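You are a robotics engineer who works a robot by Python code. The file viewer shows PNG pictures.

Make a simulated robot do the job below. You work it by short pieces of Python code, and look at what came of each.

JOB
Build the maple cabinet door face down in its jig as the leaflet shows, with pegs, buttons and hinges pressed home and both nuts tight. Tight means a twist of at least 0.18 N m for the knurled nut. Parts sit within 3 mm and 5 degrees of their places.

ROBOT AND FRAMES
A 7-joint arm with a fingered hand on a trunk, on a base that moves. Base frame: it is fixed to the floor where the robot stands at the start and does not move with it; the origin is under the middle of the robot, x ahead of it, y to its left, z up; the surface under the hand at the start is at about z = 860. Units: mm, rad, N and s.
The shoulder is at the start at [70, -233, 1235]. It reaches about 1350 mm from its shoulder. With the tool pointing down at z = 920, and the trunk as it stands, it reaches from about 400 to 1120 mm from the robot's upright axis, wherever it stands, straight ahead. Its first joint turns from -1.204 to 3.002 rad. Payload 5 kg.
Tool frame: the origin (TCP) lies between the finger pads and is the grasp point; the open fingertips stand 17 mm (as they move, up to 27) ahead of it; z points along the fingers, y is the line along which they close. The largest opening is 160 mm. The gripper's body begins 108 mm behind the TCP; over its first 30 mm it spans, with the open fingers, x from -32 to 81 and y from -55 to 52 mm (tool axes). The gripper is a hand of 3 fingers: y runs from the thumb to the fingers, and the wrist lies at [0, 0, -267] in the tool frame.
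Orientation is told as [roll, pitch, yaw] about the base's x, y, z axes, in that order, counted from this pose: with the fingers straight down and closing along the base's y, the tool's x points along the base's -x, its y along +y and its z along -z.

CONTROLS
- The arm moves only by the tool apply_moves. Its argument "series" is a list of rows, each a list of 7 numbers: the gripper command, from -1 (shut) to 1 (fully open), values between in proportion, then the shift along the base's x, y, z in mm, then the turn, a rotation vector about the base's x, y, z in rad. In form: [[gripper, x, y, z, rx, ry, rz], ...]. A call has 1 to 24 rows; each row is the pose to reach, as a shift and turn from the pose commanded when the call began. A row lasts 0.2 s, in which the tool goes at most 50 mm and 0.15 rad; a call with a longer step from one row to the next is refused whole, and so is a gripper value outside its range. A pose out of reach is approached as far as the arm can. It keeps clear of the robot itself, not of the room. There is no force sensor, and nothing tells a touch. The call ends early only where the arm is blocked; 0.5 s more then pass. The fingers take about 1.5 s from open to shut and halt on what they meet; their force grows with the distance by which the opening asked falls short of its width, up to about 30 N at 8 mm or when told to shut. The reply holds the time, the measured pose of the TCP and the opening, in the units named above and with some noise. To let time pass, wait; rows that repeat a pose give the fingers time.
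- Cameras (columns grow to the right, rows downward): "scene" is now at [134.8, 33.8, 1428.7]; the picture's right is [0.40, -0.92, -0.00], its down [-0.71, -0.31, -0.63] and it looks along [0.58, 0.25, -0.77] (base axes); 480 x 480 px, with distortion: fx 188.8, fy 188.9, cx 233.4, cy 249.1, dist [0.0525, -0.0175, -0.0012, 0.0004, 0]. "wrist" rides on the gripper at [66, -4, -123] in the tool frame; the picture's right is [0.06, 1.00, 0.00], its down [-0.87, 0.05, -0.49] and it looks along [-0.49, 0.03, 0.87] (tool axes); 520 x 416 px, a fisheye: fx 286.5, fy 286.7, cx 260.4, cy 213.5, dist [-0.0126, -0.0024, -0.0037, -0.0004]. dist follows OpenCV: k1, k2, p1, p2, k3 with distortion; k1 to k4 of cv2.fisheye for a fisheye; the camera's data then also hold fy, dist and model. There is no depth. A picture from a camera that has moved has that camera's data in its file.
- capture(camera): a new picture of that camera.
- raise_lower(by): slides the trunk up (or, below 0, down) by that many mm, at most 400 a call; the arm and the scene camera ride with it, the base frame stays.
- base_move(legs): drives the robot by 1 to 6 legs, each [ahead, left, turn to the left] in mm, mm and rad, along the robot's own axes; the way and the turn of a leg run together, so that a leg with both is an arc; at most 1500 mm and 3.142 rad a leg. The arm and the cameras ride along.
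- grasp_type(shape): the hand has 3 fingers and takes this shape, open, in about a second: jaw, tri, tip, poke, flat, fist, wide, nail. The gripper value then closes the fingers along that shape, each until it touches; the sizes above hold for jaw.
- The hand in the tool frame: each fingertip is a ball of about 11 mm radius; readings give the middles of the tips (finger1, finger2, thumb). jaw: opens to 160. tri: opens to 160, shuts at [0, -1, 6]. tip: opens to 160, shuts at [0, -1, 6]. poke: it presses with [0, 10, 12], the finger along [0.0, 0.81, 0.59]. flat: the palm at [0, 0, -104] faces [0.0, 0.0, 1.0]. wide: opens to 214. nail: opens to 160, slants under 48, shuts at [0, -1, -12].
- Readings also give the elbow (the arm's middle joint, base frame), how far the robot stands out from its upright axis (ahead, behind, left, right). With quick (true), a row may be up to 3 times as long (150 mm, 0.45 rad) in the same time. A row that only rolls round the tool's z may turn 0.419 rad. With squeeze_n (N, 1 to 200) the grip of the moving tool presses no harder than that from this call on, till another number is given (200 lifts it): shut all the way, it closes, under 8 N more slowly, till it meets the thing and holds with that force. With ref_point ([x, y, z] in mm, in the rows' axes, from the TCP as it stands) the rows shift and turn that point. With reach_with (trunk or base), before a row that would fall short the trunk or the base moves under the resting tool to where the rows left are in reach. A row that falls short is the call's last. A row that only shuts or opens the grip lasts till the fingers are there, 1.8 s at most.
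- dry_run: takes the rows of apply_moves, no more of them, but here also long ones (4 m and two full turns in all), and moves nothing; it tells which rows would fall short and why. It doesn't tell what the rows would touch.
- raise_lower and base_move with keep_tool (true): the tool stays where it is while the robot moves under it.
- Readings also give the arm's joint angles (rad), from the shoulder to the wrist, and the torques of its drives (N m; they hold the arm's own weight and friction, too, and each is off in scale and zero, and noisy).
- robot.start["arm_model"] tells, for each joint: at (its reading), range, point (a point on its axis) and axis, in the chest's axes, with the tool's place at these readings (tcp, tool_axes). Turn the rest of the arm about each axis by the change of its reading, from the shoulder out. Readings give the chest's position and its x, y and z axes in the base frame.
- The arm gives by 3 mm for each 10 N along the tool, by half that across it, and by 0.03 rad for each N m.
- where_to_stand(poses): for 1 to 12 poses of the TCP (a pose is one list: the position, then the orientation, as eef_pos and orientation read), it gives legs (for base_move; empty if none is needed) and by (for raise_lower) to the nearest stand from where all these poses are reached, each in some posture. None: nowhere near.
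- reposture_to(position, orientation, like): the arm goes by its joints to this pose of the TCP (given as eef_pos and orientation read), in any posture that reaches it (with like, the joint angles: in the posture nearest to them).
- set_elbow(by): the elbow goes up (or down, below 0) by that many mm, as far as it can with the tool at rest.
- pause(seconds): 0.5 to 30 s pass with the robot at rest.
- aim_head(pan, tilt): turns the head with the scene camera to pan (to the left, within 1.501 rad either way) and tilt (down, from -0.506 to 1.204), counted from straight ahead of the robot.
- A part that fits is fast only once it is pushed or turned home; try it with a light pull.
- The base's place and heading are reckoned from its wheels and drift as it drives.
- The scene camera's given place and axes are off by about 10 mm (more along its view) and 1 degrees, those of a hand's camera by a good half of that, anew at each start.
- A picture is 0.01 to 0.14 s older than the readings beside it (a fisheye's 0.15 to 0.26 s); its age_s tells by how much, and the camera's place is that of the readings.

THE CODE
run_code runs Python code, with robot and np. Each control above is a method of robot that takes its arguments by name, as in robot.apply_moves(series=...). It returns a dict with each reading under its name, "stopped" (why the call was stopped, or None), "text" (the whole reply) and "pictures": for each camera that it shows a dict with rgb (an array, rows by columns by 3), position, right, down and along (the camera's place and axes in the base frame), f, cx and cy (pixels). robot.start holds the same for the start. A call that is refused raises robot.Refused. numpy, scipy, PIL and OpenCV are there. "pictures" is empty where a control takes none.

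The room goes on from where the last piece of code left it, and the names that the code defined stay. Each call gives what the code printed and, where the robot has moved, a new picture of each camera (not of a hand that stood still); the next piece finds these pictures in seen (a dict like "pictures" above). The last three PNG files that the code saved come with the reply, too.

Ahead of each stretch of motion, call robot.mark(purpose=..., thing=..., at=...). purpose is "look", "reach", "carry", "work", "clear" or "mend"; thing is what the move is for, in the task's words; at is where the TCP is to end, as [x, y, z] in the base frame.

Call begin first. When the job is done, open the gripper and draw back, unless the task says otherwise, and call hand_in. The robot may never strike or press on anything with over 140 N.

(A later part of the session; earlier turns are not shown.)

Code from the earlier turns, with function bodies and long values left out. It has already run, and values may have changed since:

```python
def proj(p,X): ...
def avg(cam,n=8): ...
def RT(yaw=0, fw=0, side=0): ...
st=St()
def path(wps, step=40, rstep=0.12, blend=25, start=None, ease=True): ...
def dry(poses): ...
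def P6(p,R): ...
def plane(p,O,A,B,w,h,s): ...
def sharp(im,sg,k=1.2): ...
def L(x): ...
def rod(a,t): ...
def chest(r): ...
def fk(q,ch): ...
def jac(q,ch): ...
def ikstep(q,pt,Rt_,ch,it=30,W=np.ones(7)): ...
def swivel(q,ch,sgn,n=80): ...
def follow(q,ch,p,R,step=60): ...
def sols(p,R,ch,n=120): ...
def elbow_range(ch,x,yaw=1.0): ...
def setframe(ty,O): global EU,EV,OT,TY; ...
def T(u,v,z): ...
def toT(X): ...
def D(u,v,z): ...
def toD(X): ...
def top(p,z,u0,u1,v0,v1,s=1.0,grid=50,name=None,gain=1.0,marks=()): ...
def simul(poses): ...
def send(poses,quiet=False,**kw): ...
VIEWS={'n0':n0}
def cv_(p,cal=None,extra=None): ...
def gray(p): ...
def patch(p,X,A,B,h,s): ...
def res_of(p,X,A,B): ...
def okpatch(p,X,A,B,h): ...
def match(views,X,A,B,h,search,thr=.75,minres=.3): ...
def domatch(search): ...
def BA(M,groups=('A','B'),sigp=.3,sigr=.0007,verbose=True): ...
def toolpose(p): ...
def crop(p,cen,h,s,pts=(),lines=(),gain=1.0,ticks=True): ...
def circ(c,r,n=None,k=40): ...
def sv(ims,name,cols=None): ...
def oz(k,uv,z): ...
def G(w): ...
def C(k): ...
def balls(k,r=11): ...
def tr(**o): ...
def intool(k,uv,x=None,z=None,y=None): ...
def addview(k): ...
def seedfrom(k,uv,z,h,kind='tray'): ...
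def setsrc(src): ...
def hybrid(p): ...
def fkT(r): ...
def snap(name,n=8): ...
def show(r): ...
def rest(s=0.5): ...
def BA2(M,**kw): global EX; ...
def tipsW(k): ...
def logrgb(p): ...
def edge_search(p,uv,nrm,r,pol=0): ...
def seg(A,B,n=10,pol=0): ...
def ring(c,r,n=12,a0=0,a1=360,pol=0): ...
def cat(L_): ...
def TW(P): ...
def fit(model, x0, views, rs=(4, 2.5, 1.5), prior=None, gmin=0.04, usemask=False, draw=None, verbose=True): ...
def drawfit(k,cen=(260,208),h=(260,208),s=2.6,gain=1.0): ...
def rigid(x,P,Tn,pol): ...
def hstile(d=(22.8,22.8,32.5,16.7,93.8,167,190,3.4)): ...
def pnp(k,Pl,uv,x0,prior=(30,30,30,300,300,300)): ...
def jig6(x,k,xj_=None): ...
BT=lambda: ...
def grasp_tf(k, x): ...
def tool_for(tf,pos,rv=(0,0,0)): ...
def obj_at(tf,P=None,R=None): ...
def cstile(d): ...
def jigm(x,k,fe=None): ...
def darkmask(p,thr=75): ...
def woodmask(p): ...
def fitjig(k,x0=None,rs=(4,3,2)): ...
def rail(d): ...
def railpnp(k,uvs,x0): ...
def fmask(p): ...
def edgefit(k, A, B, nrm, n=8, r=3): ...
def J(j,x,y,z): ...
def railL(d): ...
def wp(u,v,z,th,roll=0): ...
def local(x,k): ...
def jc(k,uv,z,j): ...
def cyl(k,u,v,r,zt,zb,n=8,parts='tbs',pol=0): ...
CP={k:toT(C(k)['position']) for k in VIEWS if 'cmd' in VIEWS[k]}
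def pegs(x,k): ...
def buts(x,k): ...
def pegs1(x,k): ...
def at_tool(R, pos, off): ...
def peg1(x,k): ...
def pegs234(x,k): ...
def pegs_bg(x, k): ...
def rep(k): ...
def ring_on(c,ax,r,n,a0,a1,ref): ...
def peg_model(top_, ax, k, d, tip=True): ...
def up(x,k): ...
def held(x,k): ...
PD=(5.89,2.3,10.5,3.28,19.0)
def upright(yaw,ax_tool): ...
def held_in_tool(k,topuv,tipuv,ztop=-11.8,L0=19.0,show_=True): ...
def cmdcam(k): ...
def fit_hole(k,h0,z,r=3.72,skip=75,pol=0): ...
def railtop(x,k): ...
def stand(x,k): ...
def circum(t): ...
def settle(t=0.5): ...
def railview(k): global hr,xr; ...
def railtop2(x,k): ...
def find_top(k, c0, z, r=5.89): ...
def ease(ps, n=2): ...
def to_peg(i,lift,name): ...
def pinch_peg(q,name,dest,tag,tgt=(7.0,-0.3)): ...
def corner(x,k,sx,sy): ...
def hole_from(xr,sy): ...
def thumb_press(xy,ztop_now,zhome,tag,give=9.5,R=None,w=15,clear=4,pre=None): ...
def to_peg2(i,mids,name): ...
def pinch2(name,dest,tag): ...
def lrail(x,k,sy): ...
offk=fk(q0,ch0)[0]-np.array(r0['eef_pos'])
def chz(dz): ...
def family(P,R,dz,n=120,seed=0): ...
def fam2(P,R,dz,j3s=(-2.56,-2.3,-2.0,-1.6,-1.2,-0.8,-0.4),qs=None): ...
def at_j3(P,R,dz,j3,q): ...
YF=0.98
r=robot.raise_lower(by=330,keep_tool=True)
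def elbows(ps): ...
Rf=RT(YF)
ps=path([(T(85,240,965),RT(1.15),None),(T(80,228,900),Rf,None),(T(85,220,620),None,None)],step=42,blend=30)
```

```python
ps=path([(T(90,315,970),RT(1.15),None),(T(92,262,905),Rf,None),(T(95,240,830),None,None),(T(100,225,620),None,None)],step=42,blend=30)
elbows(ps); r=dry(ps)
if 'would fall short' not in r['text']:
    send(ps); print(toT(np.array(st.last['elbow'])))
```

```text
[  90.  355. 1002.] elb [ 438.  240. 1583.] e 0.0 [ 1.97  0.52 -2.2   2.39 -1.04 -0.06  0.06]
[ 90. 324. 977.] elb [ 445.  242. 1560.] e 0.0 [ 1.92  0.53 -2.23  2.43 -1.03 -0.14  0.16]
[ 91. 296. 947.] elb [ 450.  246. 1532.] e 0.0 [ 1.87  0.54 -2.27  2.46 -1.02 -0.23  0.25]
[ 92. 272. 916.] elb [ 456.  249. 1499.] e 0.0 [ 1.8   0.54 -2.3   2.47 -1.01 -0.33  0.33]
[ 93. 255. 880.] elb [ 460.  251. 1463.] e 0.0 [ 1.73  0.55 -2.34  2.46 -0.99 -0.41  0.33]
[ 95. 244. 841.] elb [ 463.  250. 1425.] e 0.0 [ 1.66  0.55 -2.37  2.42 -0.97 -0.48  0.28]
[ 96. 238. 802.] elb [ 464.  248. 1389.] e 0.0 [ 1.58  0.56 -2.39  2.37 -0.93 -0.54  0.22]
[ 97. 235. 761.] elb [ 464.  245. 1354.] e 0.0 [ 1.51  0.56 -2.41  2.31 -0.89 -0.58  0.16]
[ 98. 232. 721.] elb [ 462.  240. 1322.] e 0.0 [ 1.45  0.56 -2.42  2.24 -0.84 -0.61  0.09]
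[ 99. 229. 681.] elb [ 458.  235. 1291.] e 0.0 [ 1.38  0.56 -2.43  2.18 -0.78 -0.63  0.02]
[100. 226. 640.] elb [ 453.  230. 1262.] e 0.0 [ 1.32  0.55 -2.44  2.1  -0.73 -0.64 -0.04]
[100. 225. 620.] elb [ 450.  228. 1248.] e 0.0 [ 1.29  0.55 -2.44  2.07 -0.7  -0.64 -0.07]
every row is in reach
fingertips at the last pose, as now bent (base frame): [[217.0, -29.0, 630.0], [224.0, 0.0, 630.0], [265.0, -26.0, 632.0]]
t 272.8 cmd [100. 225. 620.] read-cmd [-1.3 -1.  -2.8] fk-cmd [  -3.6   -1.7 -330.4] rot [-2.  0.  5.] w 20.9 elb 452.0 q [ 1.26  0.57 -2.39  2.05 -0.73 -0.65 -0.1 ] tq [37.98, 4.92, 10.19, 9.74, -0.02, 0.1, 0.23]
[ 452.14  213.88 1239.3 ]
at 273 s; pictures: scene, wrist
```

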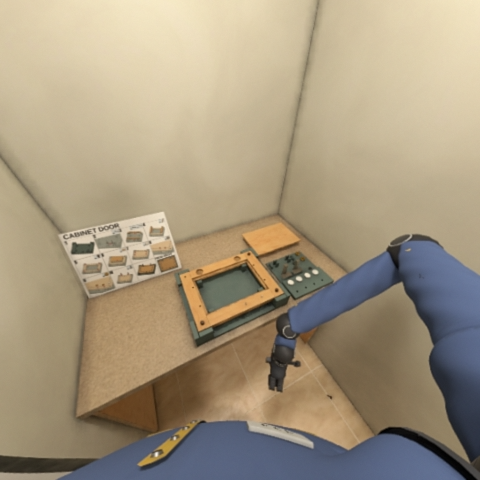

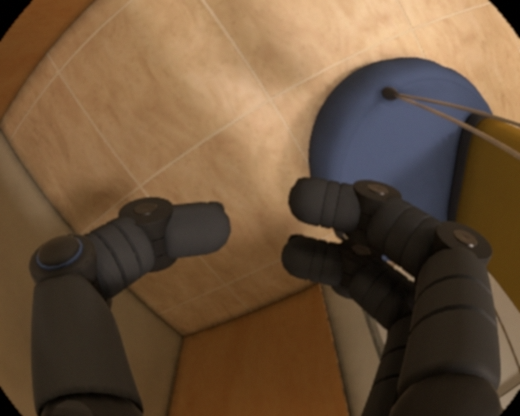

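```python
ps=path([(T(135,205,490),None,None),(T(290,140,405),None,None),(T(440,75,380),None,None)],step=42,blend=30)
elbows(ps); r=dry(ps)
assert 'would fall short' not in r['text']
send(ps); print(toT(np.array(st.last['elbow'])))
assert toT(np.array(st.last['elbow']))[0]<505
r=robot.raise_lower(by=-260); st.last=r; st.p=st.p+[0,0,-260]; print(r['stopped']); show(r); print(toT(np.array(r['elbow'])),r['chest position'])
show(settle()); p=snap('f1'); CP['f1']=toT(C('f1')['position'])
sv([crop(C('f1'),(260,208),(260,208),2.2,gain=1.3)],'a.png')
```

```text
[105. 222. 601.] elb [ 456.  204. 1227.] e 0.0 [ 1.24  0.58 -2.4   2.02 -0.7  -0.65 -0.14]
[116. 216. 562.] elb [ 453.  194. 1206.] e 0.0 [ 1.19  0.58 -2.41  1.95 -0.62 -0.64 -0.22]
[126. 210. 523.] elb [ 448.  186. 1184.] e 0.0 [ 1.14  0.58 -2.42  1.87 -0.56 -0.62 -0.29]
[143. 202. 489.] elb [ 446.  175. 1169.] e 0.0 [ 1.1   0.58 -2.44  1.8  -0.49 -0.59 -0.35]
[174. 189. 469.] elb [ 455.  158. 1166.] e 0.0 [ 1.09  0.61 -2.47  1.75 -0.42 -0.56 -0.42]
[208. 175. 450.] elb [ 463.  140. 1165.] e 0.0 [ 1.07  0.64 -2.49  1.7  -0.36 -0.52 -0.49]
[241. 160. 432.] elb [ 470.  125. 1162.] e 0.0 [ 1.06  0.67 -2.51  1.65 -0.31 -0.47 -0.54]
[275. 146. 414.] elb [ 474.  110. 1159.] e 0.0 [ 1.04  0.69 -2.53  1.59 -0.26 -0.42 -0.59]
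[310. 131. 402.] elb [ 480.   95. 1159.] e 0.0 [ 1.03  0.72 -2.55  1.54 -0.22 -0.37 -0.63]
[347. 115. 395.] elb [ 488.   79. 1162.] e 0.0 [ 1.02  0.75 -2.57  1.49 -0.18 -0.32 -0.67]
[384.  99. 389.] elb [ 495.   60. 1164.] e 0.0 [ 1.01  0.78 -2.56  1.44 -0.16 -0.26 -0.72]
[421.  83. 383.] elb [ 500.   44. 1164.] e 0.0 [ 0.99  0.81 -2.57  1.38 -0.13 -0.2  -0.75]
[440.  75. 380.] elb [ 502.   36. 1163.] e 0.0 [ 0.98  0.82 -2.57  1.35 -0.12 -0.17 -0.77]
every row is in reach
fingertips at the last pose, as now bent (base frame): [[189.0, -400.0, 390.0], [197.0, -370.0, 390.0], [238.0, -396.0, 392.0]]
t 275.7 cmd [440.  75. 380.] read-cmd [-2.8  1.1  1.8] fk-cmd [  -6.4    0.9 -326.7] rot [0. 2. 4.] w 20.9 elb 502.0 q [ 0.77  0.95 -2.12  1.35 -0.3  -0.22 -1.02] tq [25.23, 25.48, 6.22, 3.38, -0.09, 0.25, 0.19]
[ 501.76  -54.46 1148.3 ]
None
t 279.5 cmd [440.  75. 120.] read-cmd [-3.1  0.1  1.6] fk-cmd [ -4.9  -0.6 -69.2] rot [1. 2. 3.] w 20.9 elb 503.0 q [ 0.78  0.94 -2.13  1.34 -0.29 -0.22 -1.01] tq [24.6, 25.16, 6.61, 2.64, -0.04, 0.13, 0.22]
[503.12 -50.92 890.  ] [-130.5, 194.8, 1156.9]
t 280.0 cmd [440.  75. 120.] read-cmd [-2.9  0.1  1.5] fk-cmd [ -4.9  -0.6 -69.2] rot [1. 2. 3.] w 20.9 elb 503.0 q [ 0.78  0.94 -2.13  1.34 -0.29 -0.22 -1.01] tq [24.84, 24.98, 5.93, 2.75, -0.05, 0.2, 0.19]
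f1 cam-cmd [-3.29 -0.46  1.17] read-cmd [-2.93  0.13  1.5 ] fk-cmd [ -4.89  -0.6  -69.2 ] tips [[14.9, 21.9, -10.4], [-14.2, 21.5, -10.6], [-0.6, -24.5, -12.8]] w 20.9
at 280 s; pictures: scene, wrist, a.png
```

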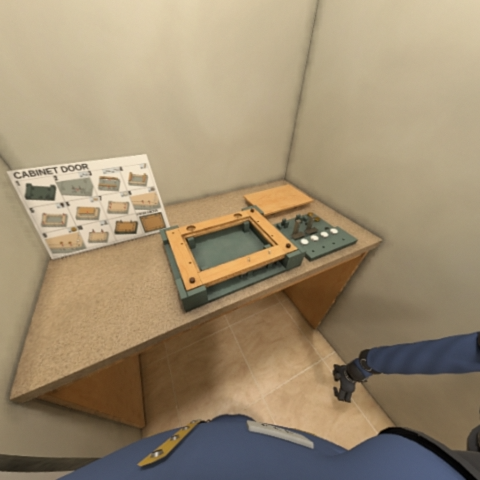

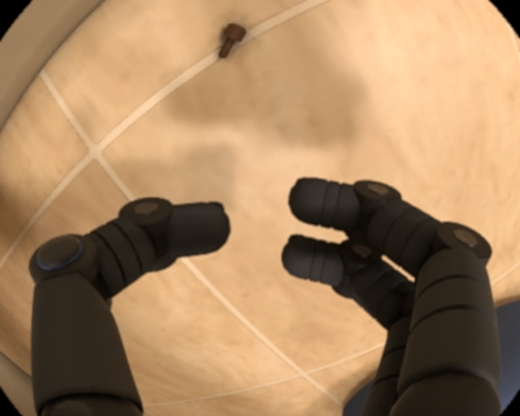

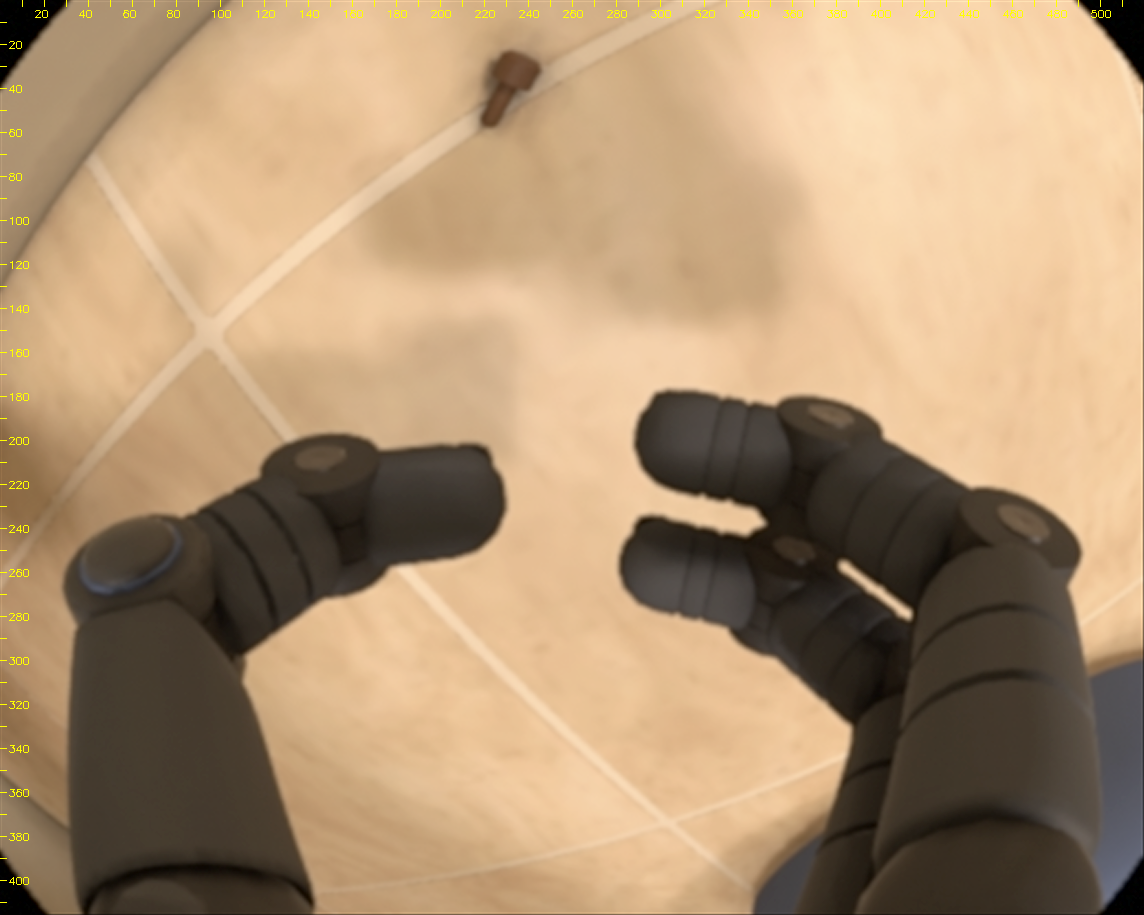

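```python
k='f1'
def lying(x,k,zf=0.0):
    # x: head centre u,v, heading of the tip (rad), floor z, shank length
    d=np.array([np.cos(x[2])*np.cos(.2),np.sin(x[2])*np.cos(.2),-np.sin(.2)]); c=np.array([x[0],x[1],x[3]+8.6]); cp=CP[k]
    S=[]
    for r_,a,b in ((7.95,-2.5,4.5),(3.6,8,19)):
        n=np.cross(d,cp-c); n/=np.linalg.norm(n)
        S+=[seg(c+d*a+n*r_,c+d*b+n*r_,4),seg(c+d*a-n*r_,c+d*b-n*r_,4)]
    n=np.cross(d,cp-c); n/=np.linalg.norm(n); m=np.cross(n,d); sg=np.sign((cp-c)@d)
    S.append(ring_on(c-d*5.25,d,5.9,5,-50,50,m*sg)); S.append(ring_on(c+d*(5.25+x[4]),d,2.8,3,-50,50,-m*sg))
    return cat(S)
for z in (-3,0,3):
    print(z,'head',oz(k,(234.5,32),z+8.6),'tip',oz(k,(222,56),z+3),'wall',[oz(k,uv,z).round(0) for uv in ((40.5,71),(2,124),(104,3))])
h=oz(k,(234.5,32),8.6); t=oz(k,(222,56),3)
xf=fit(lying,[h[0],h[1],np.arctan2(t[1]-h[1],t[0]-h[0]),0,19],[k],rs=(3,2,1.5),prior=[5,5,.3,.5,2])
a=drawfit(k,(230,42),(28,28),14,gain=1.3)
# camera housing seen by the scene camera
S7=avg('scene',10)
P,R=st.p,st.R
pts=[P+R@np.array(v_) for v_ in ((0,0,0),(0,0,-267),(68,0,-118),(95,0,-140),(81,0,-123))]
sv([a,crop(S7,(350,378),(28,28),14,gain=1.5,pts=pts)],'a.png')
```

```text
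-3 head [532.63  41.6    5.6 ] tip [521.38  60.64   0.  ] wall [array([633., 215.,  -3.]), array([636., 307.,  -3.]), array([633., 119.,  -3.])]
0 head [532.18  41.57   8.6 ] tip [521.08  60.38   3.  ] wall [array([631., 213.,   0.]), array([634., 303.,   0.]), array([631., 118.,   0.])]
3 head [531.73  41.55  11.6 ] tip [520.78  60.11   6.  ] wall [array([630., 210.,   3.]), array([633., 300.,   3.]), array([630., 117.,   3.])]
fit [532.68  40.85   2.09  -0.07  18.84] sd [0.14 0.12 0.01 0.5  0.22] n 22 med px 0.15
at 280 s; pictures: a.png
```

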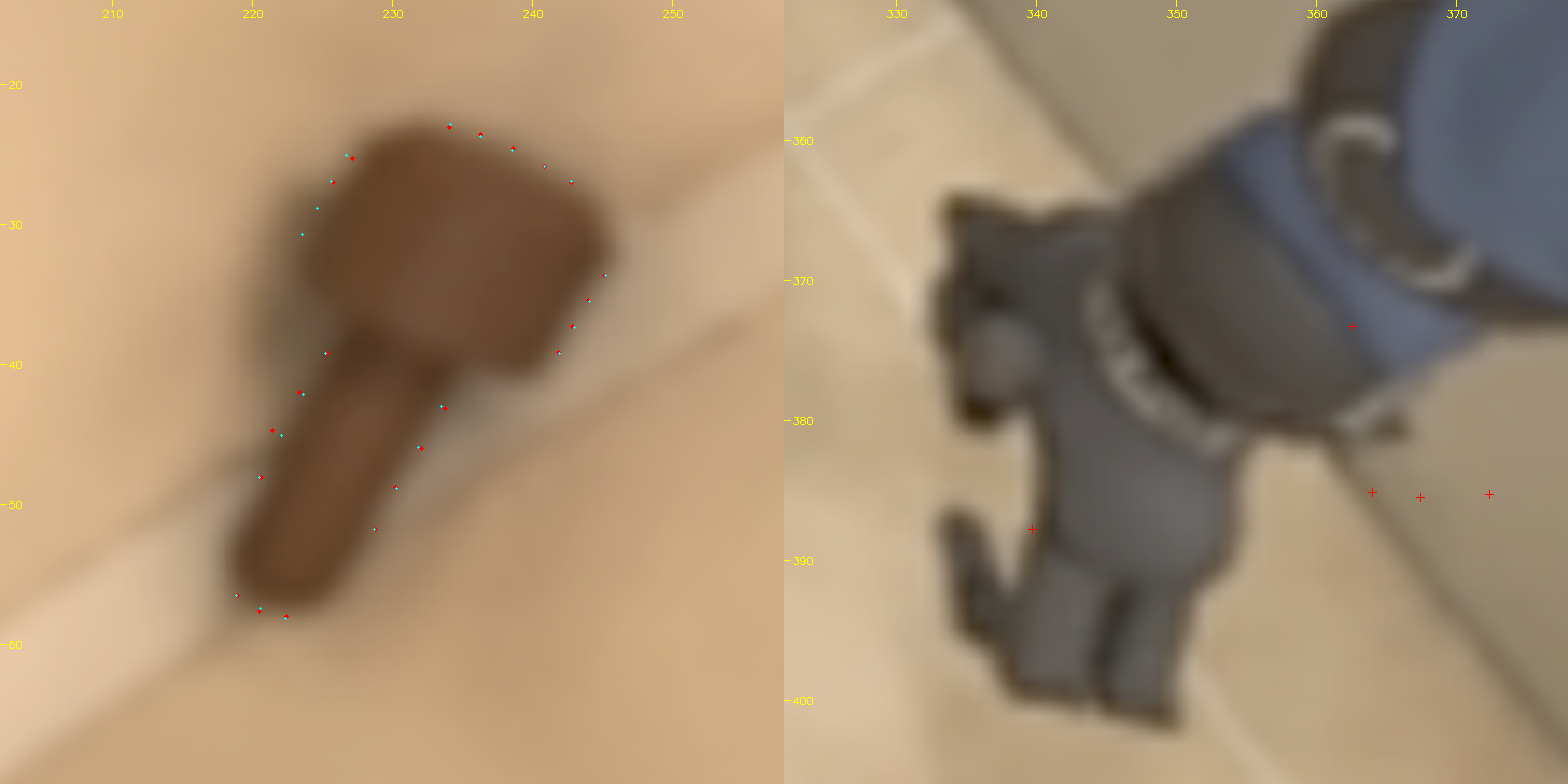

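```python
YF=np.radians(90-42); Rf=RT(YF)
hc=np.array([xf[0]+1.15*np.cos(xf[2]),xf[1]+1.15*np.sin(xf[2])])
Pf=at_tool(Rf,(hc[0],hc[1],22),(-7.5,-0.5,0)); print(toT(Pf))
Ph=Pf+D(-12,0,0)
for c_ in ((92,-22,-135),(81,-55,-123),(-15,-88,-56),(27,80,-58)): print(toT(Pf+Rf@np.array(c_)).round(0))
ps=path([(Ph+D(-25,8,30),Rf,G(24)),(Ph,None,None)],step=30,blend=20); elbows(ps)
send(ps,quiet=True); show(settle())
k='f2'; p=snap(k); CP[k]=toT(C(k)['position'])
xf=fit(lying,xf,[k],rs=(6,4,3,2,1.5),prior=[5,5,.3,3,.2])
sv([crop(C(k),(260,208),(260,208),2.2,gain=1.3),drawfit(k,proj(C(k),T(xf[0]-5,xf[1]+8,5)),(45,45),10,gain=1.3)],'a.png')
```

```text
[537.34  36.45  22.  ]
[620.  -9. 157.]
[634.  23. 145.]
[585. 112.  78.]
[504. -41.  80.]
[449.  71. 110.] elb [500. -53. 879.] e 0.0 [ 0.76  0.93 -2.13  1.3  -0.29 -0.19 -0.99]
[466.  62.  91.] elb [492. -53. 864.] e 0.0 [ 0.72  0.91 -2.12  1.22 -0.27 -0.14 -0.97]
[483.  53.  72.] elb [481. -52. 848.] e 0.0 [ 0.69  0.89 -2.11  1.13 -0.25 -0.09 -0.94]
[500.  45.  52.] elb [469. -51. 830.] e 0.0 [ 0.65  0.86 -2.09  1.03 -0.23 -0.03 -0.91]
[517.  39.  32.] elb [453. -46. 809.] e 0.0 [ 0.61  0.81 -2.09  0.92 -0.21  0.04 -0.91]
[525.  36.  22.] elb [443. -44. 797.] e 0.0 [ 0.59  0.79 -2.09  0.85 -0.2   0.07 -0.91]
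t 282.9 cmd [525.34  36.45  22.  ] read-cmd [-2.2 -1.4  1.4] fk-cmd [ -2.3  -1.2 -69.2] rot [-0.  1.  1.] w 20.9 elb 439.0 q [ 0.59  0.8  -2.06  0.86 -0.21  0.07 -0.93] tq [23.88, 30.12, 3.47, -1.63, -0.13, 0.09, 0.17]
f2 cam-cmd [-2.43 -1.22  1.  ] read-cmd [-2.22 -1.41  1.4 ] fk-cmd [ -2.26  -1.2  -69.2 ] tips [[14.9, 21.9, -10.4], [-14.2, 21.5, -10.6], [-0.6, -24.5, -12.8]] w 20.9
fit [529.3   43.21   2.1   -5.85  18.92] sd [0.3  0.31 0.01 0.85 0.2 ] n 18 med px 0.18
at 283 s; pictures: scene, wrist
```

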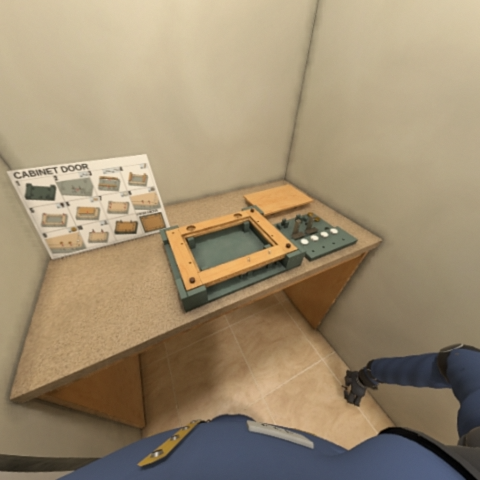

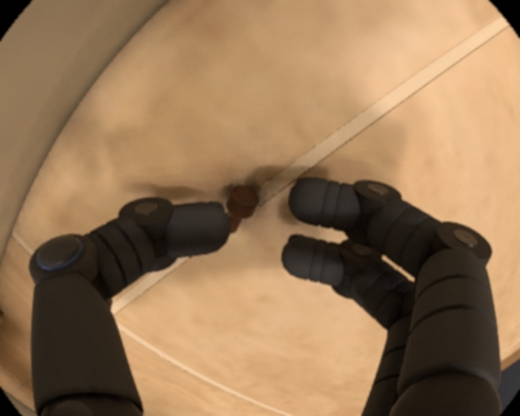

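```python
xf2=fit(lying,[531.5,41.5,2.09,-2,18.9],['f1','f2'],rs=(5,4,3,2,1.5),prior=[5,5,.3,5,.2])
k='f2'
sv([drawfit('f2',(242,208),(35,35),12,gain=1.5),drawfit('f1',(230,42),(35,35),12,gain=1.3)],'a.png')
print('wall',[oz(k,uv,xf2[3]).round(0) for uv in ((163,2),(120,45),(70,112),(35,180))])
print('wall f1',[oz('f1',uv,xf2[3]).round(0) for uv in ((40.5,71),(2,124),(104,3))], CP['f2'])
print(tr(f1=(94.5,149),f2=(112,313)))
sv(crop(C(k),(110,110),(110,110),4,gain=1.2),'b.png')
```

```text
fit [532.34  40.86   2.1    2.13  18.58] sd [0.09 0.09 0.01 0.25 0.18] n 36 med px 0.17
wall [array([635.,   6.,   2.]), array([635.,  36.,   2.]), array([633.,  84.,   2.]), array([630., 142.,   2.])]
wall f1 [array([630., 211.,   2.]), array([633., 301.,   2.]), array([630., 117.,   2.])] [577.56  -6.61 140.61]
(array([521.08, 205.56,   0.08]), array([ 4.1,  0.7, -4.7,  0.3]))
at 283 s; pictures: a.png, b.png
```

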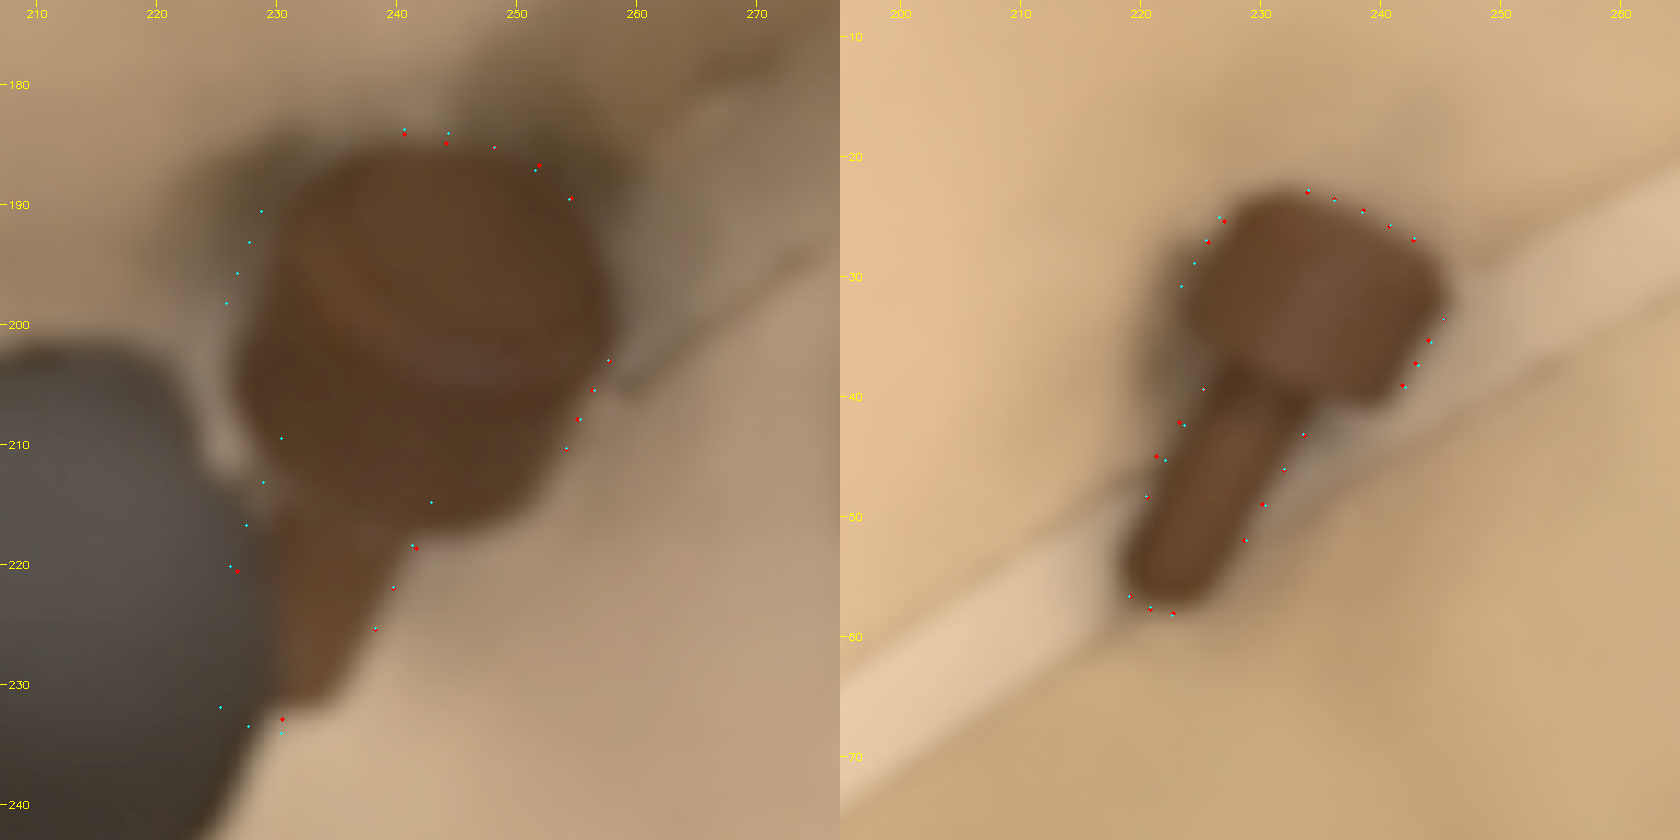

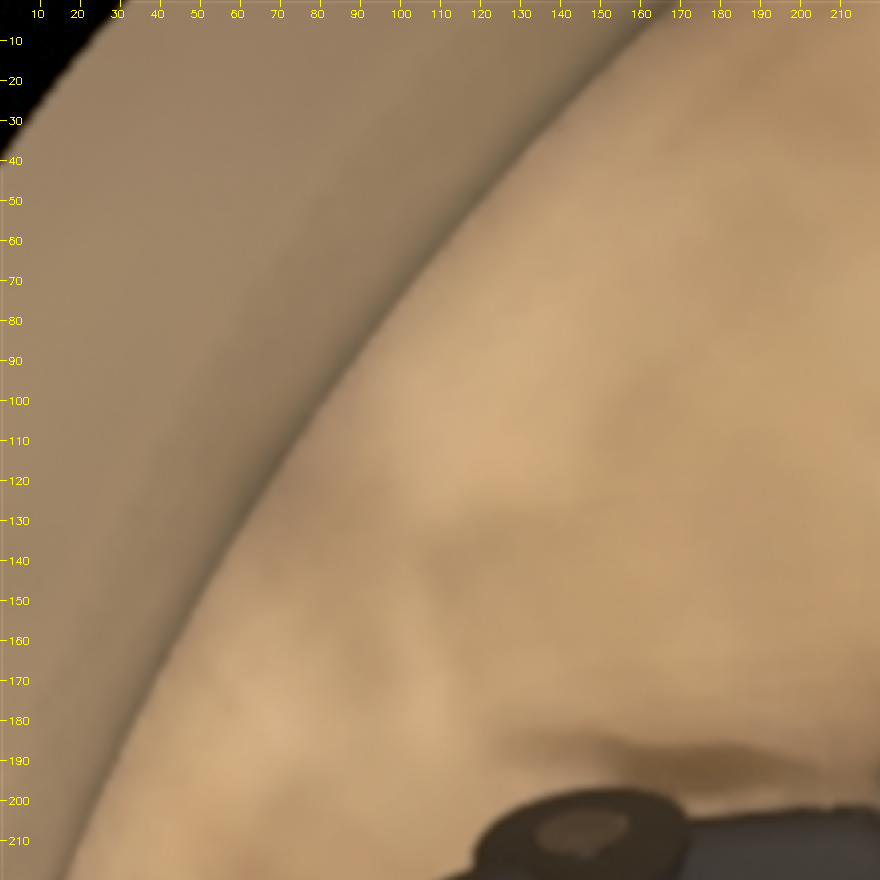

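```python
import inspect
names=['T','toT','D','toD','RT','G','L','path','send','simul','dry','elbows','show','settle','snap','avg','C','proj','onz','oz','tr','toolpose','intool','tipsW','balls','crop','top','sv','TW','fit','drawfit','seg','ring','ring_on','cat','rigid','cyl','fitjig','J','at_tool','upright','peg_model','held_in_tool','fit_hole','railtop2','corner','lrail','hole_from','circum','thumb_press','find_top','to_peg2','pinch2','lying','grasp_tf','tool_for','obj_at']
print(toT(st.p),st.g,xf2,YF,PD)
print({k:v for k,v in st.last.items() if k not in('pictures','text')})
```

```text
[525.34  36.45  22.  ] -0.7 [532.34  40.86   2.1    2.13  18.58] 0.8377580409572782 (5.89, 2.3, 10.5, 3.28, 19.0)
{'stopped': None, 'clock': 282.9, 'eef_pos': [204.0, -482.8, 23.4], 'orientation': [0.001, -0.001, 1.18], 'width': 20.9, 'shape': 'nail', 'fingertips': [[14.9, 21.9, -10.4], [-14.2, 21.5, -10.6], [-0.6, -24.5, -12.8]], 'joint angles': [0.586, 0.798, -2.063, 0.862, -0.208, 0.065, -0.93], 'joint torques': [23.88, 30.12, 3.47, -1.63, -0.13, 0.09, 0.17], 'elbow': [101.1, -430.5, 802.1], 'trunk travel left (down, up)': [-544.0, 396.0], 'robot x, y, heading': [-132.6, 202.6, -0.079], 'stands out': [481.0, 280.0, 280.0, 745.0], 'chest position': [-130.6, 194.7, 1156.9], 'chest axes': [[0.9967, -0.0813, -0.0026], [0.0814, 0.9967, 0.0055], [0.0021, -0.0057, 1.0]], 'head pan, tilt': [0.0, 0.752]}
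at 283 s; pictures: none, as the robot has not moved
```

```python
p=snap('f3'); CP['f3']=toT(C('f3')['position'])
x=fit(lambda x,k: lying(x,k),xf2,['f3'],rs=(3,2,1.5),prior=[5,5,.3,.01,1],gmin=.03)
sv([drawfit('f3',(260,208),(260,208),1.6,gain=1.5),crop(C('f3'),proj(C('f3'),T(532,41,10)),(45,45),7.4,gain=1.8)],'a.png')
print(tipsW('f3'))
```

```text
f3 cam-cmd [-2.43 -1.22  1.  ] read-cmd [-2.22 -1.41  1.4 ] fk-cmd [ -2.26  -1.2  -69.2 ] tips [[14.9, 21.9, -10.4], [-14.2, 21.5, -10.6], [-0.6, -24.5, -12.8]] w 20.9
fit [532.06  40.88   2.09   2.13  17.34] sd [0.16 0.13 0.01 0.01 0.28] n 18 med px 0.41
[[521.81  10.21  32.42]
 [500.43  29.95  32.64]
 [541.28  55.09  34.77]]
at 283 s; pictures: a.png
```

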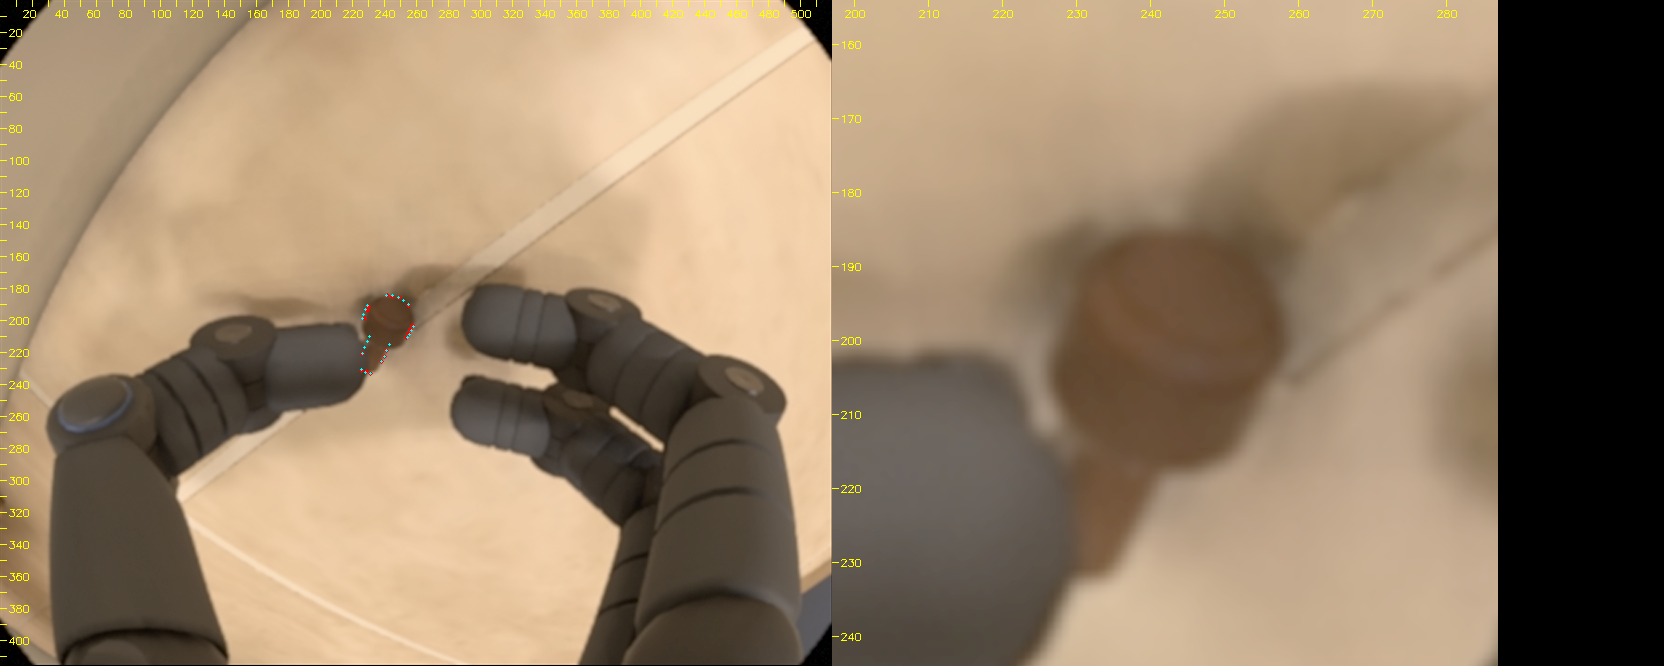

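```python
d2=np.array([np.cos(xf2[2]),np.sin(xf2[2])]); hc=np.array([532.2,40.9])+1.15*d2
Pf=at_tool(Rf,(hc[0],hc[1],1.5),(-7.5,-0.5,0))+D(2.0,1.0,0)
print(toT(Pf))
robot.mark(purpose='mend',thing='fourth peg',at=L(Pf))
ps=[(Pf+D(-3,0,17),Rf,G(24)),(Pf+[0,0,10],Rf,G(24)),(Pf+[0,0,4],Rf,G(24)),(Pf,Rf,G(24))]
send(ps,quiet=True); show(settle())
p=snap('f4'); CP['f4']=toT(C('f4')['position'])
sv([crop(C('f4'),(260,208),(130,104),3.2,gain=1.5)],'a.png')
print(tipsW('f4'))
```

```text
[538.86  37.5    1.5 ]
t 284.6 cmd [538.86  37.5    1.5 ] read-cmd [-1.7 -0.  -0.8] fk-cmd [ -0.3  -0.8 -69. ] rot [-0.  1.  1.] w 20.9 elb 416.0 q [ 0.55  0.74 -2.05  0.72 -0.2   0.14 -0.93] tq [24.26, 29.73, 3.26, -2.52, -0.05, 0.06, 0.18]
f4 cam-cmd [-0.48  0.57  0.16] read-cmd [-1.71 -0.01 -0.8 ] fk-cmd [ -0.29  -0.83 -68.95] tips [[14.9, 21.9, -10.4], [-14.2, 21.5, -10.6], [-0.6, -24.5, -12.8]] w 20.9
[[535.3   11.26  11.92]
 [513.93  31.02  12.12]
 [554.81  56.13  14.28]]
at 285 s; pictures: scene, wrist, a.png
```

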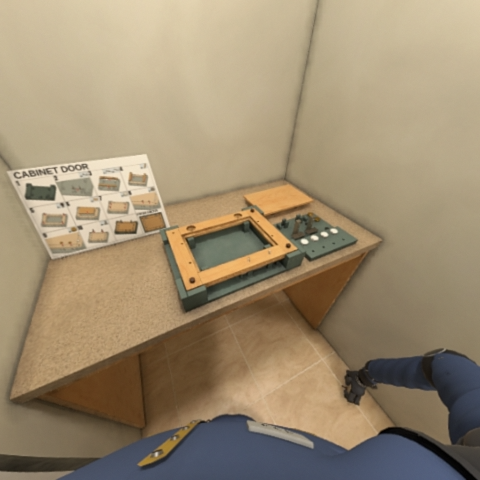

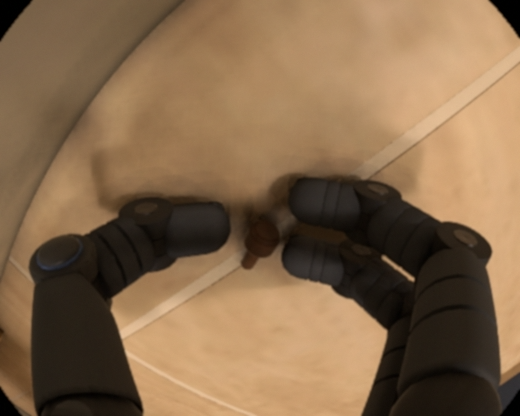

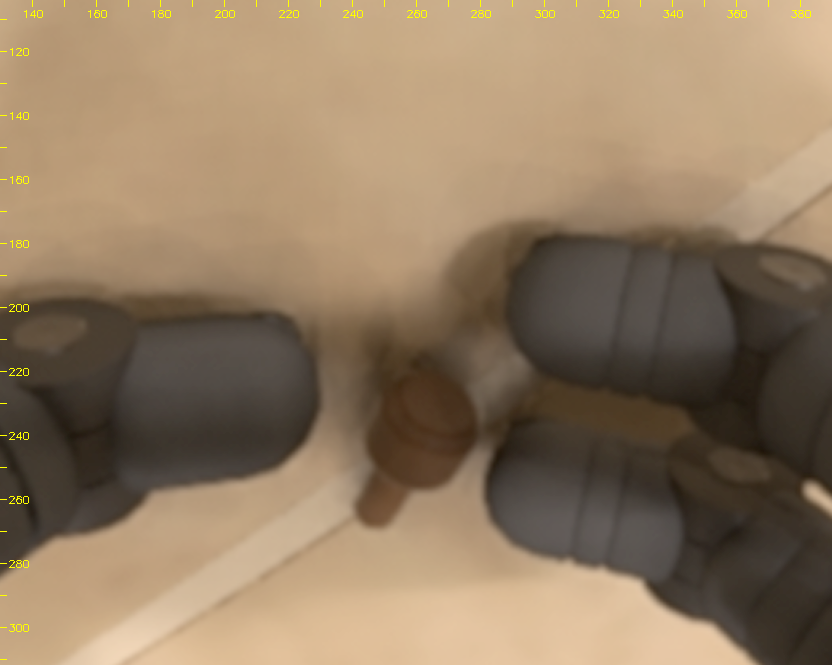

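```python
x=fit(lambda x,k: lying(x,k),[532.2,40.9,2.1,2.0,18.5],['f3','f4'],rs=(4,3,2,1.5),prior=[5,5,.3,5,1],gmin=.03)
a=drawfit('f4',(258,240),(45,45),7.4,gain=1.8); b=drawfit('f3',(243,205),(45,45),7.4,gain=1.8); sv([a,b],'a.png')
P,R=toolpose(VIEWS['f4'])
for zf in (x[3],):
    d=np.array([np.cos(x[2])*np.cos(.2),np.sin(x[2])*np.cos(.2),-np.sin(.2)]); c=np.array([x[0],x[1],zf+8.6])
    print('head c tool',R.T@(T(*c)-P),'side c',R.T@(T(*(c+1.15*d))-P),'dir',R.T@D(*d))
x4=fit(lambda x,k: lying(x,k),x,['f4'],rs=(2,1.5),prior=[5,5,.3,5,1],gmin=.03)
```

```text
fit [530.58  41.52   2.08  -0.94  17.36] sd [0.19 0.16 0.01 0.41 0.25] n 34 med px 0.26
head c tool [-8.84  2.55 -6.16] side c [-9.91  2.19 -5.93] dir [-0.93 -0.32  0.2 ]
fit [529.13  41.73   2.06  -3.95  19.09] sd [0.86 0.51 0.01 1.49 0.5 ] n 17 med px 0.07
at 285 s; pictures: a.png
```

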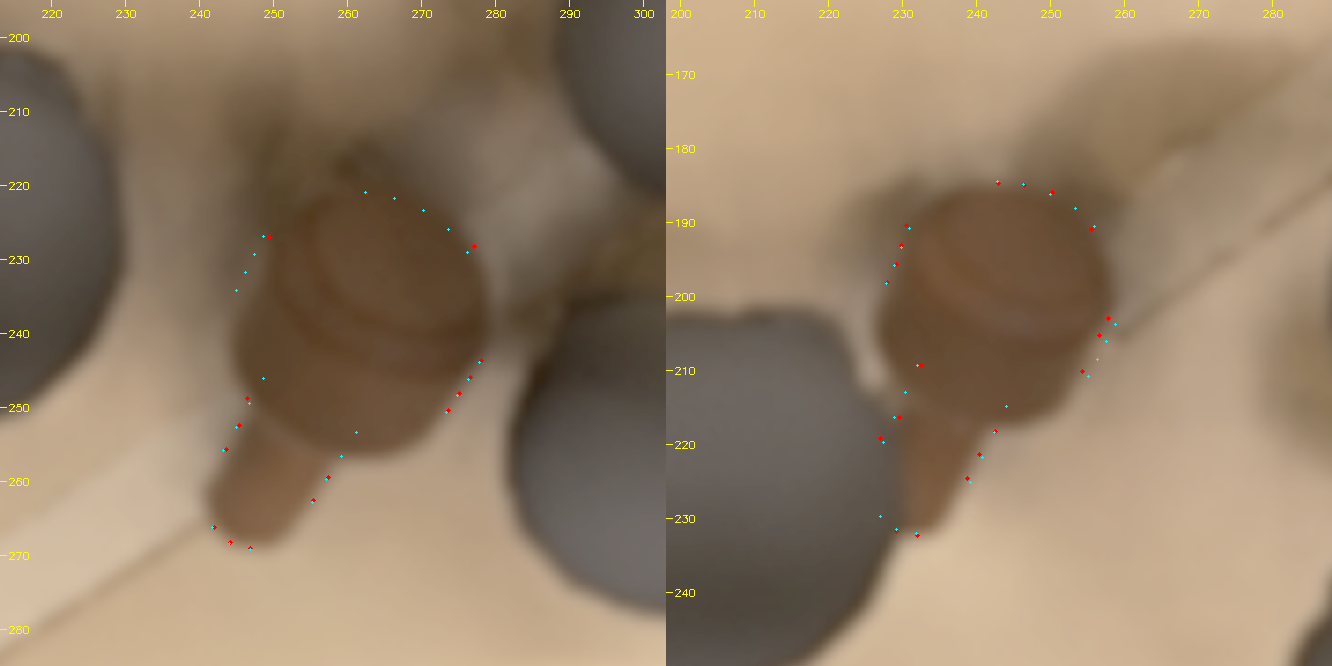

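```python
Pf2=Pf+Rf@np.array([-3.0,2.6,0])+np.array([0,0,-4.3])
print(toT(Pf2))
send([(Pf+Rf@np.array([-3.0,2.6,0])+np.array([0,0,-2]),Rf,G(22)),(Pf2,Rf,G(20))],quiet=True); show(settle())
p=snap('f5'); CP['f5']=toT(C('f5')['position'])
x=fit(lambda x,k: lying(x,k),[530,41.6,2.07,-2.0,18.5],['f5'],rs=(4,3,2,1.5),prior=[5,5,.3,.5,1],gmin=.03)
sv([crop(C('f5'),(260,228),(80,64),5.2,gain=1.5),drawfit('f5',(258,236),(45,45),7.4,gain=1.8)],'a.png')
P,R=toolpose(VIEWS['f5'])
d=np.array([np.cos(x[2])*np.cos(.2),np.sin(x[2])*np.cos(.2),-np.sin(.2)]); c=np.array([x[0],x[1],x[3]+8.6])
print('head c tool',R.T@(T(*c)-P),'side c',R.T@(T(*(c+1.15*d))-P),'dir',R.T@D(*d))
```

```text
[534.89  37.58  -2.8 ]
t 285.9 cmd [534.89  37.58  -2.8 ] read-cmd [-0.6  0.8  1.8] fk-cmd [ -1.2  -0.1 -68.6] rot [-0.  1.  1.] w 20.3 elb 413.0 q [ 0.54  0.73 -2.05  0.71 -0.2   0.14 -0.93] tq [23.83, 27.41, 3.59, -2.06, 0.31, 0.14, 0.21]
f5 cam-cmd [-1.69 -0.04  0.42] read-cmd [-0.6   0.83  1.8 ] fk-cmd [ -1.25  -0.07 -68.64] tips [[14.8, 20.8, -12.1], [-15.2, 19.7, -11.5], [-0.4, -21.7, -13.3]] w 20.3
fit [527.99  42.07   2.07  -5.21  18.29] sd [0.49 0.35 0.01 0.93 0.38] n 22 med px 0.15
head c tool [-8.13  1.28 -6.19] side c [-9.19  0.9  -5.96] dir [-0.92 -0.33  0.2 ]
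at 286 s; pictures: scene, wrist, a.png
```

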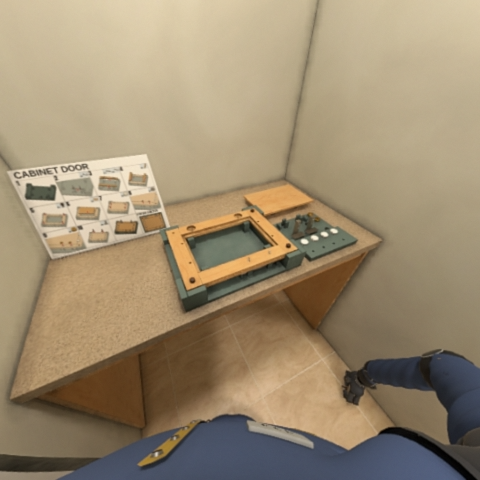

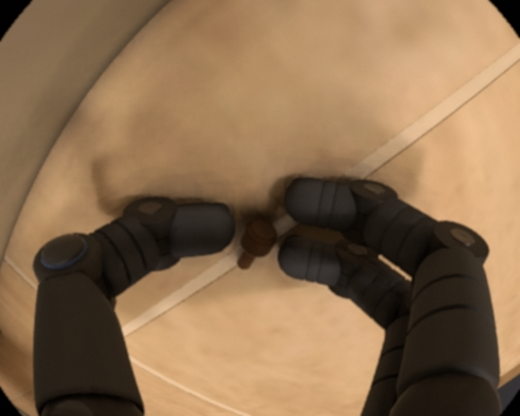

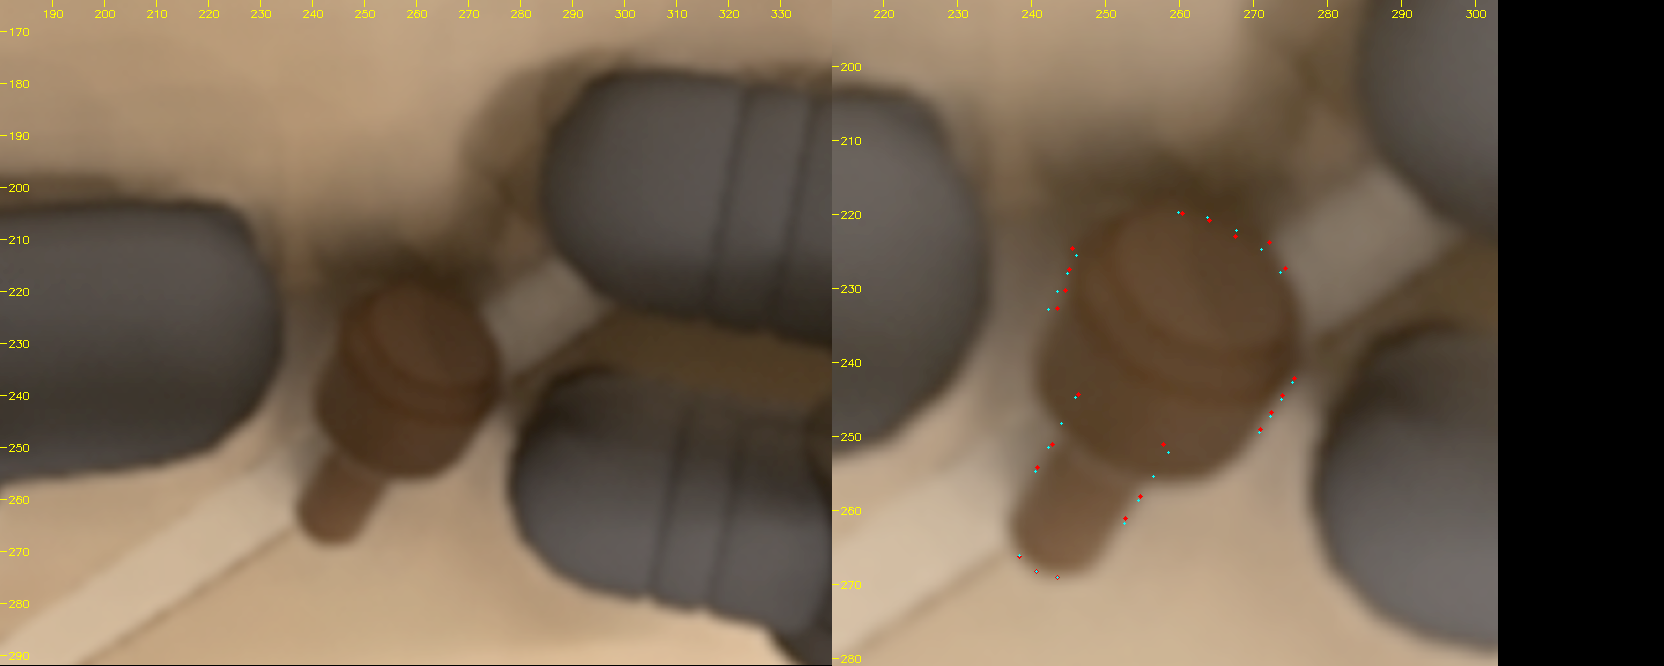

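```python
x=fit(lambda x,k: lying(x,k),[529.5,41.6,2.07,-2.5,18.5],['f3','f4','f5'],rs=(3,2,1.5),prior=[5,5,.3,5,1],gmin=.03)
d=np.array([np.cos(x[2])*np.cos(.2),np.sin(x[2])*np.cos(.2),-np.sin(.2)]); c=np.array([x[0],x[1],x[3]+8.6])
print('head c tool',R.T@(T(*c)-P),'side c',R.T@(T(*(c+1.15*d))-P),'dir',R.T@D(*d))
print([k for k in VIEWS][-12:])
for k in ['f1','f2','f3','f4','f5']:
    if k in VIEWS: print(k,toT(C(k)['position']),toT(VIEWS[k]['cmd'][0]))
# floor texture: compare top views at several heights
for ka,kb in (('f3','f5'),('f1','f5')):
  if ka in VIEWS:
    out=[]
    for z in (-6,-4,-2,0,2):
        A=top(C(ka),z,560,600,-30,10,s=4,grid=0).astype(float).mean(2); B=top(C(kb),z,560,600,-30,10,s=4,grid=0).astype(float).mean(2)
        out.append((z,np.corrcoef(A.ravel(),B.ravel())[0,1].round(3)))
    print(ka,kb,out)
sv([top(C(k),-2,440,640,-60,140,s=3,grid=20) for k in ('f3','f5')],'a.png')
```

```text
fit [529.44  41.5    2.06  -2.78  18.2 ] sd [0.33 0.21 0.01 0.64 0.24] n 44 med px 0.46
head c tool [-6.68  0.74 -8.62] side c [-7.73  0.36 -8.4 ] dir [-0.92 -0.34  0.2 ]
['q14', 'q15', 'q16', 'q17', 'q18a', 'q18', 'q19', 'f1', 'f2', 'f3', 'f4', 'f5']
f1 [497.81  39.73 238.59] [440.  75. 120.]
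f2 [577.56  -6.61 140.61] [525.34  36.45  22.  ]
f3 [577.56  -6.61 140.61] [525.34  36.45  22.  ]
f4 [591.    -5.61 120.13] [538.86  37.5    1.5 ]
f5 [587.07  -5.43 115.86] [534.89  37.58  -2.8 ]
f3 f5 [(-6, np.float64(0.891)), (-4, np.float64(0.889)), (-2, np.float64(0.887)), (0, np.float64(0.885)), (2, np.float64(0.882))]
numpy/lib/_function_base_impl.py:3065: RuntimeWarning: invalid value encountered in divide
  c /= stddev[:, None]
numpy/lib/_function_base_impl.py:3066: RuntimeWarning: invalid value encountered in divide
  c /= stddev[None, :]
f1 f5 [(-6, np.float64(nan)), (-4, np.float64(nan)), (-2, np.float64(nan)), (0, np.float64(nan)), (2, np.float64(nan))]
at 286 s; pictures: a.png
```

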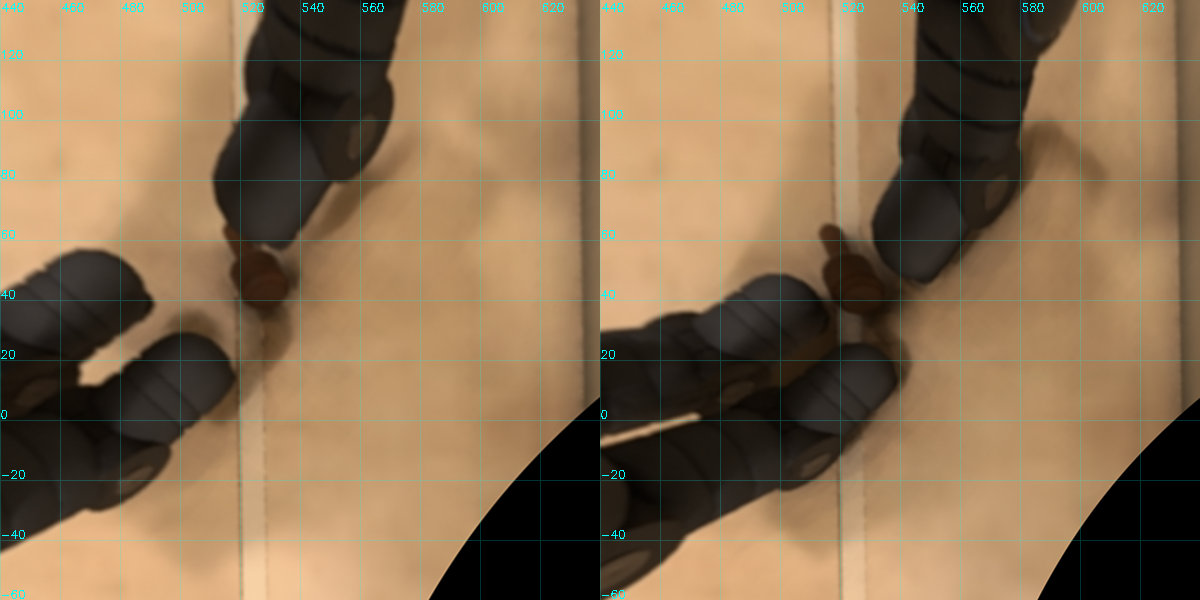

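```python
P1=st.p.copy()
send([(P1,Rf,G(8.0))]*3,squeeze_n=8)
p=snap('f6')
send([(P1+[0,0,d],Rf,G(8.0)) for d in (4,9,15)],quiet=True); show(settle())
p=snap('f7')
sv([crop(C(t),(260,232),(50,50),7,gain=1.8) for t in ('f6','f7')],'a.png')
```

```text
t 287.0 cmd [534.89  37.58  -2.8 ] read-cmd [-1.6  1.  -0.3] fk-cmd [ -1.5  -0.3 -69.6] rot [-0.  1.  1.] w 10.0 elb 414.0 q [ 0.54  0.73 -2.05  0.7  -0.2   0.14 -0.93] tq [24.65, 28.84, 3.35, -2.68, 0.28, 0.05, 0.17]
f6 cam-cmd [-2.52  1.01  0.16] read-cmd [-1.61  0.97 -0.3 ] fk-cmd [ -1.54  -0.33 -69.57] tips [[15.0, 12.2, -13.1], [-15.7, 15.7, -11.6], [0.4, -15.5, -14.3]] w 10.0
t 288.6 cmd [534.89  37.58  12.2 ] read-cmd [-0.8  0.2  1.6] fk-cmd [ -1.9   0.5 -68.3] rot [1. 1. 1.] w 8.1 elb 428.0 q [ 0.57  0.77 -2.05  0.79 -0.21  0.1  -0.94] tq [23.23, 29.16, 3.51, -2.58, -0.1, 0.2, 0.23]
f7 cam-cmd [-2.18 -1.23  2.59] read-cmd [-0.83  0.17  1.6 ] fk-cmd [ -1.93   0.53 -68.31] tips [[14.9, 11.3, -12.4], [-14.9, 13.7, -11.5], [-1.0, -17.9, -13.1]] w 8.1
at 289 s; pictures: scene, wrist, a.png
```

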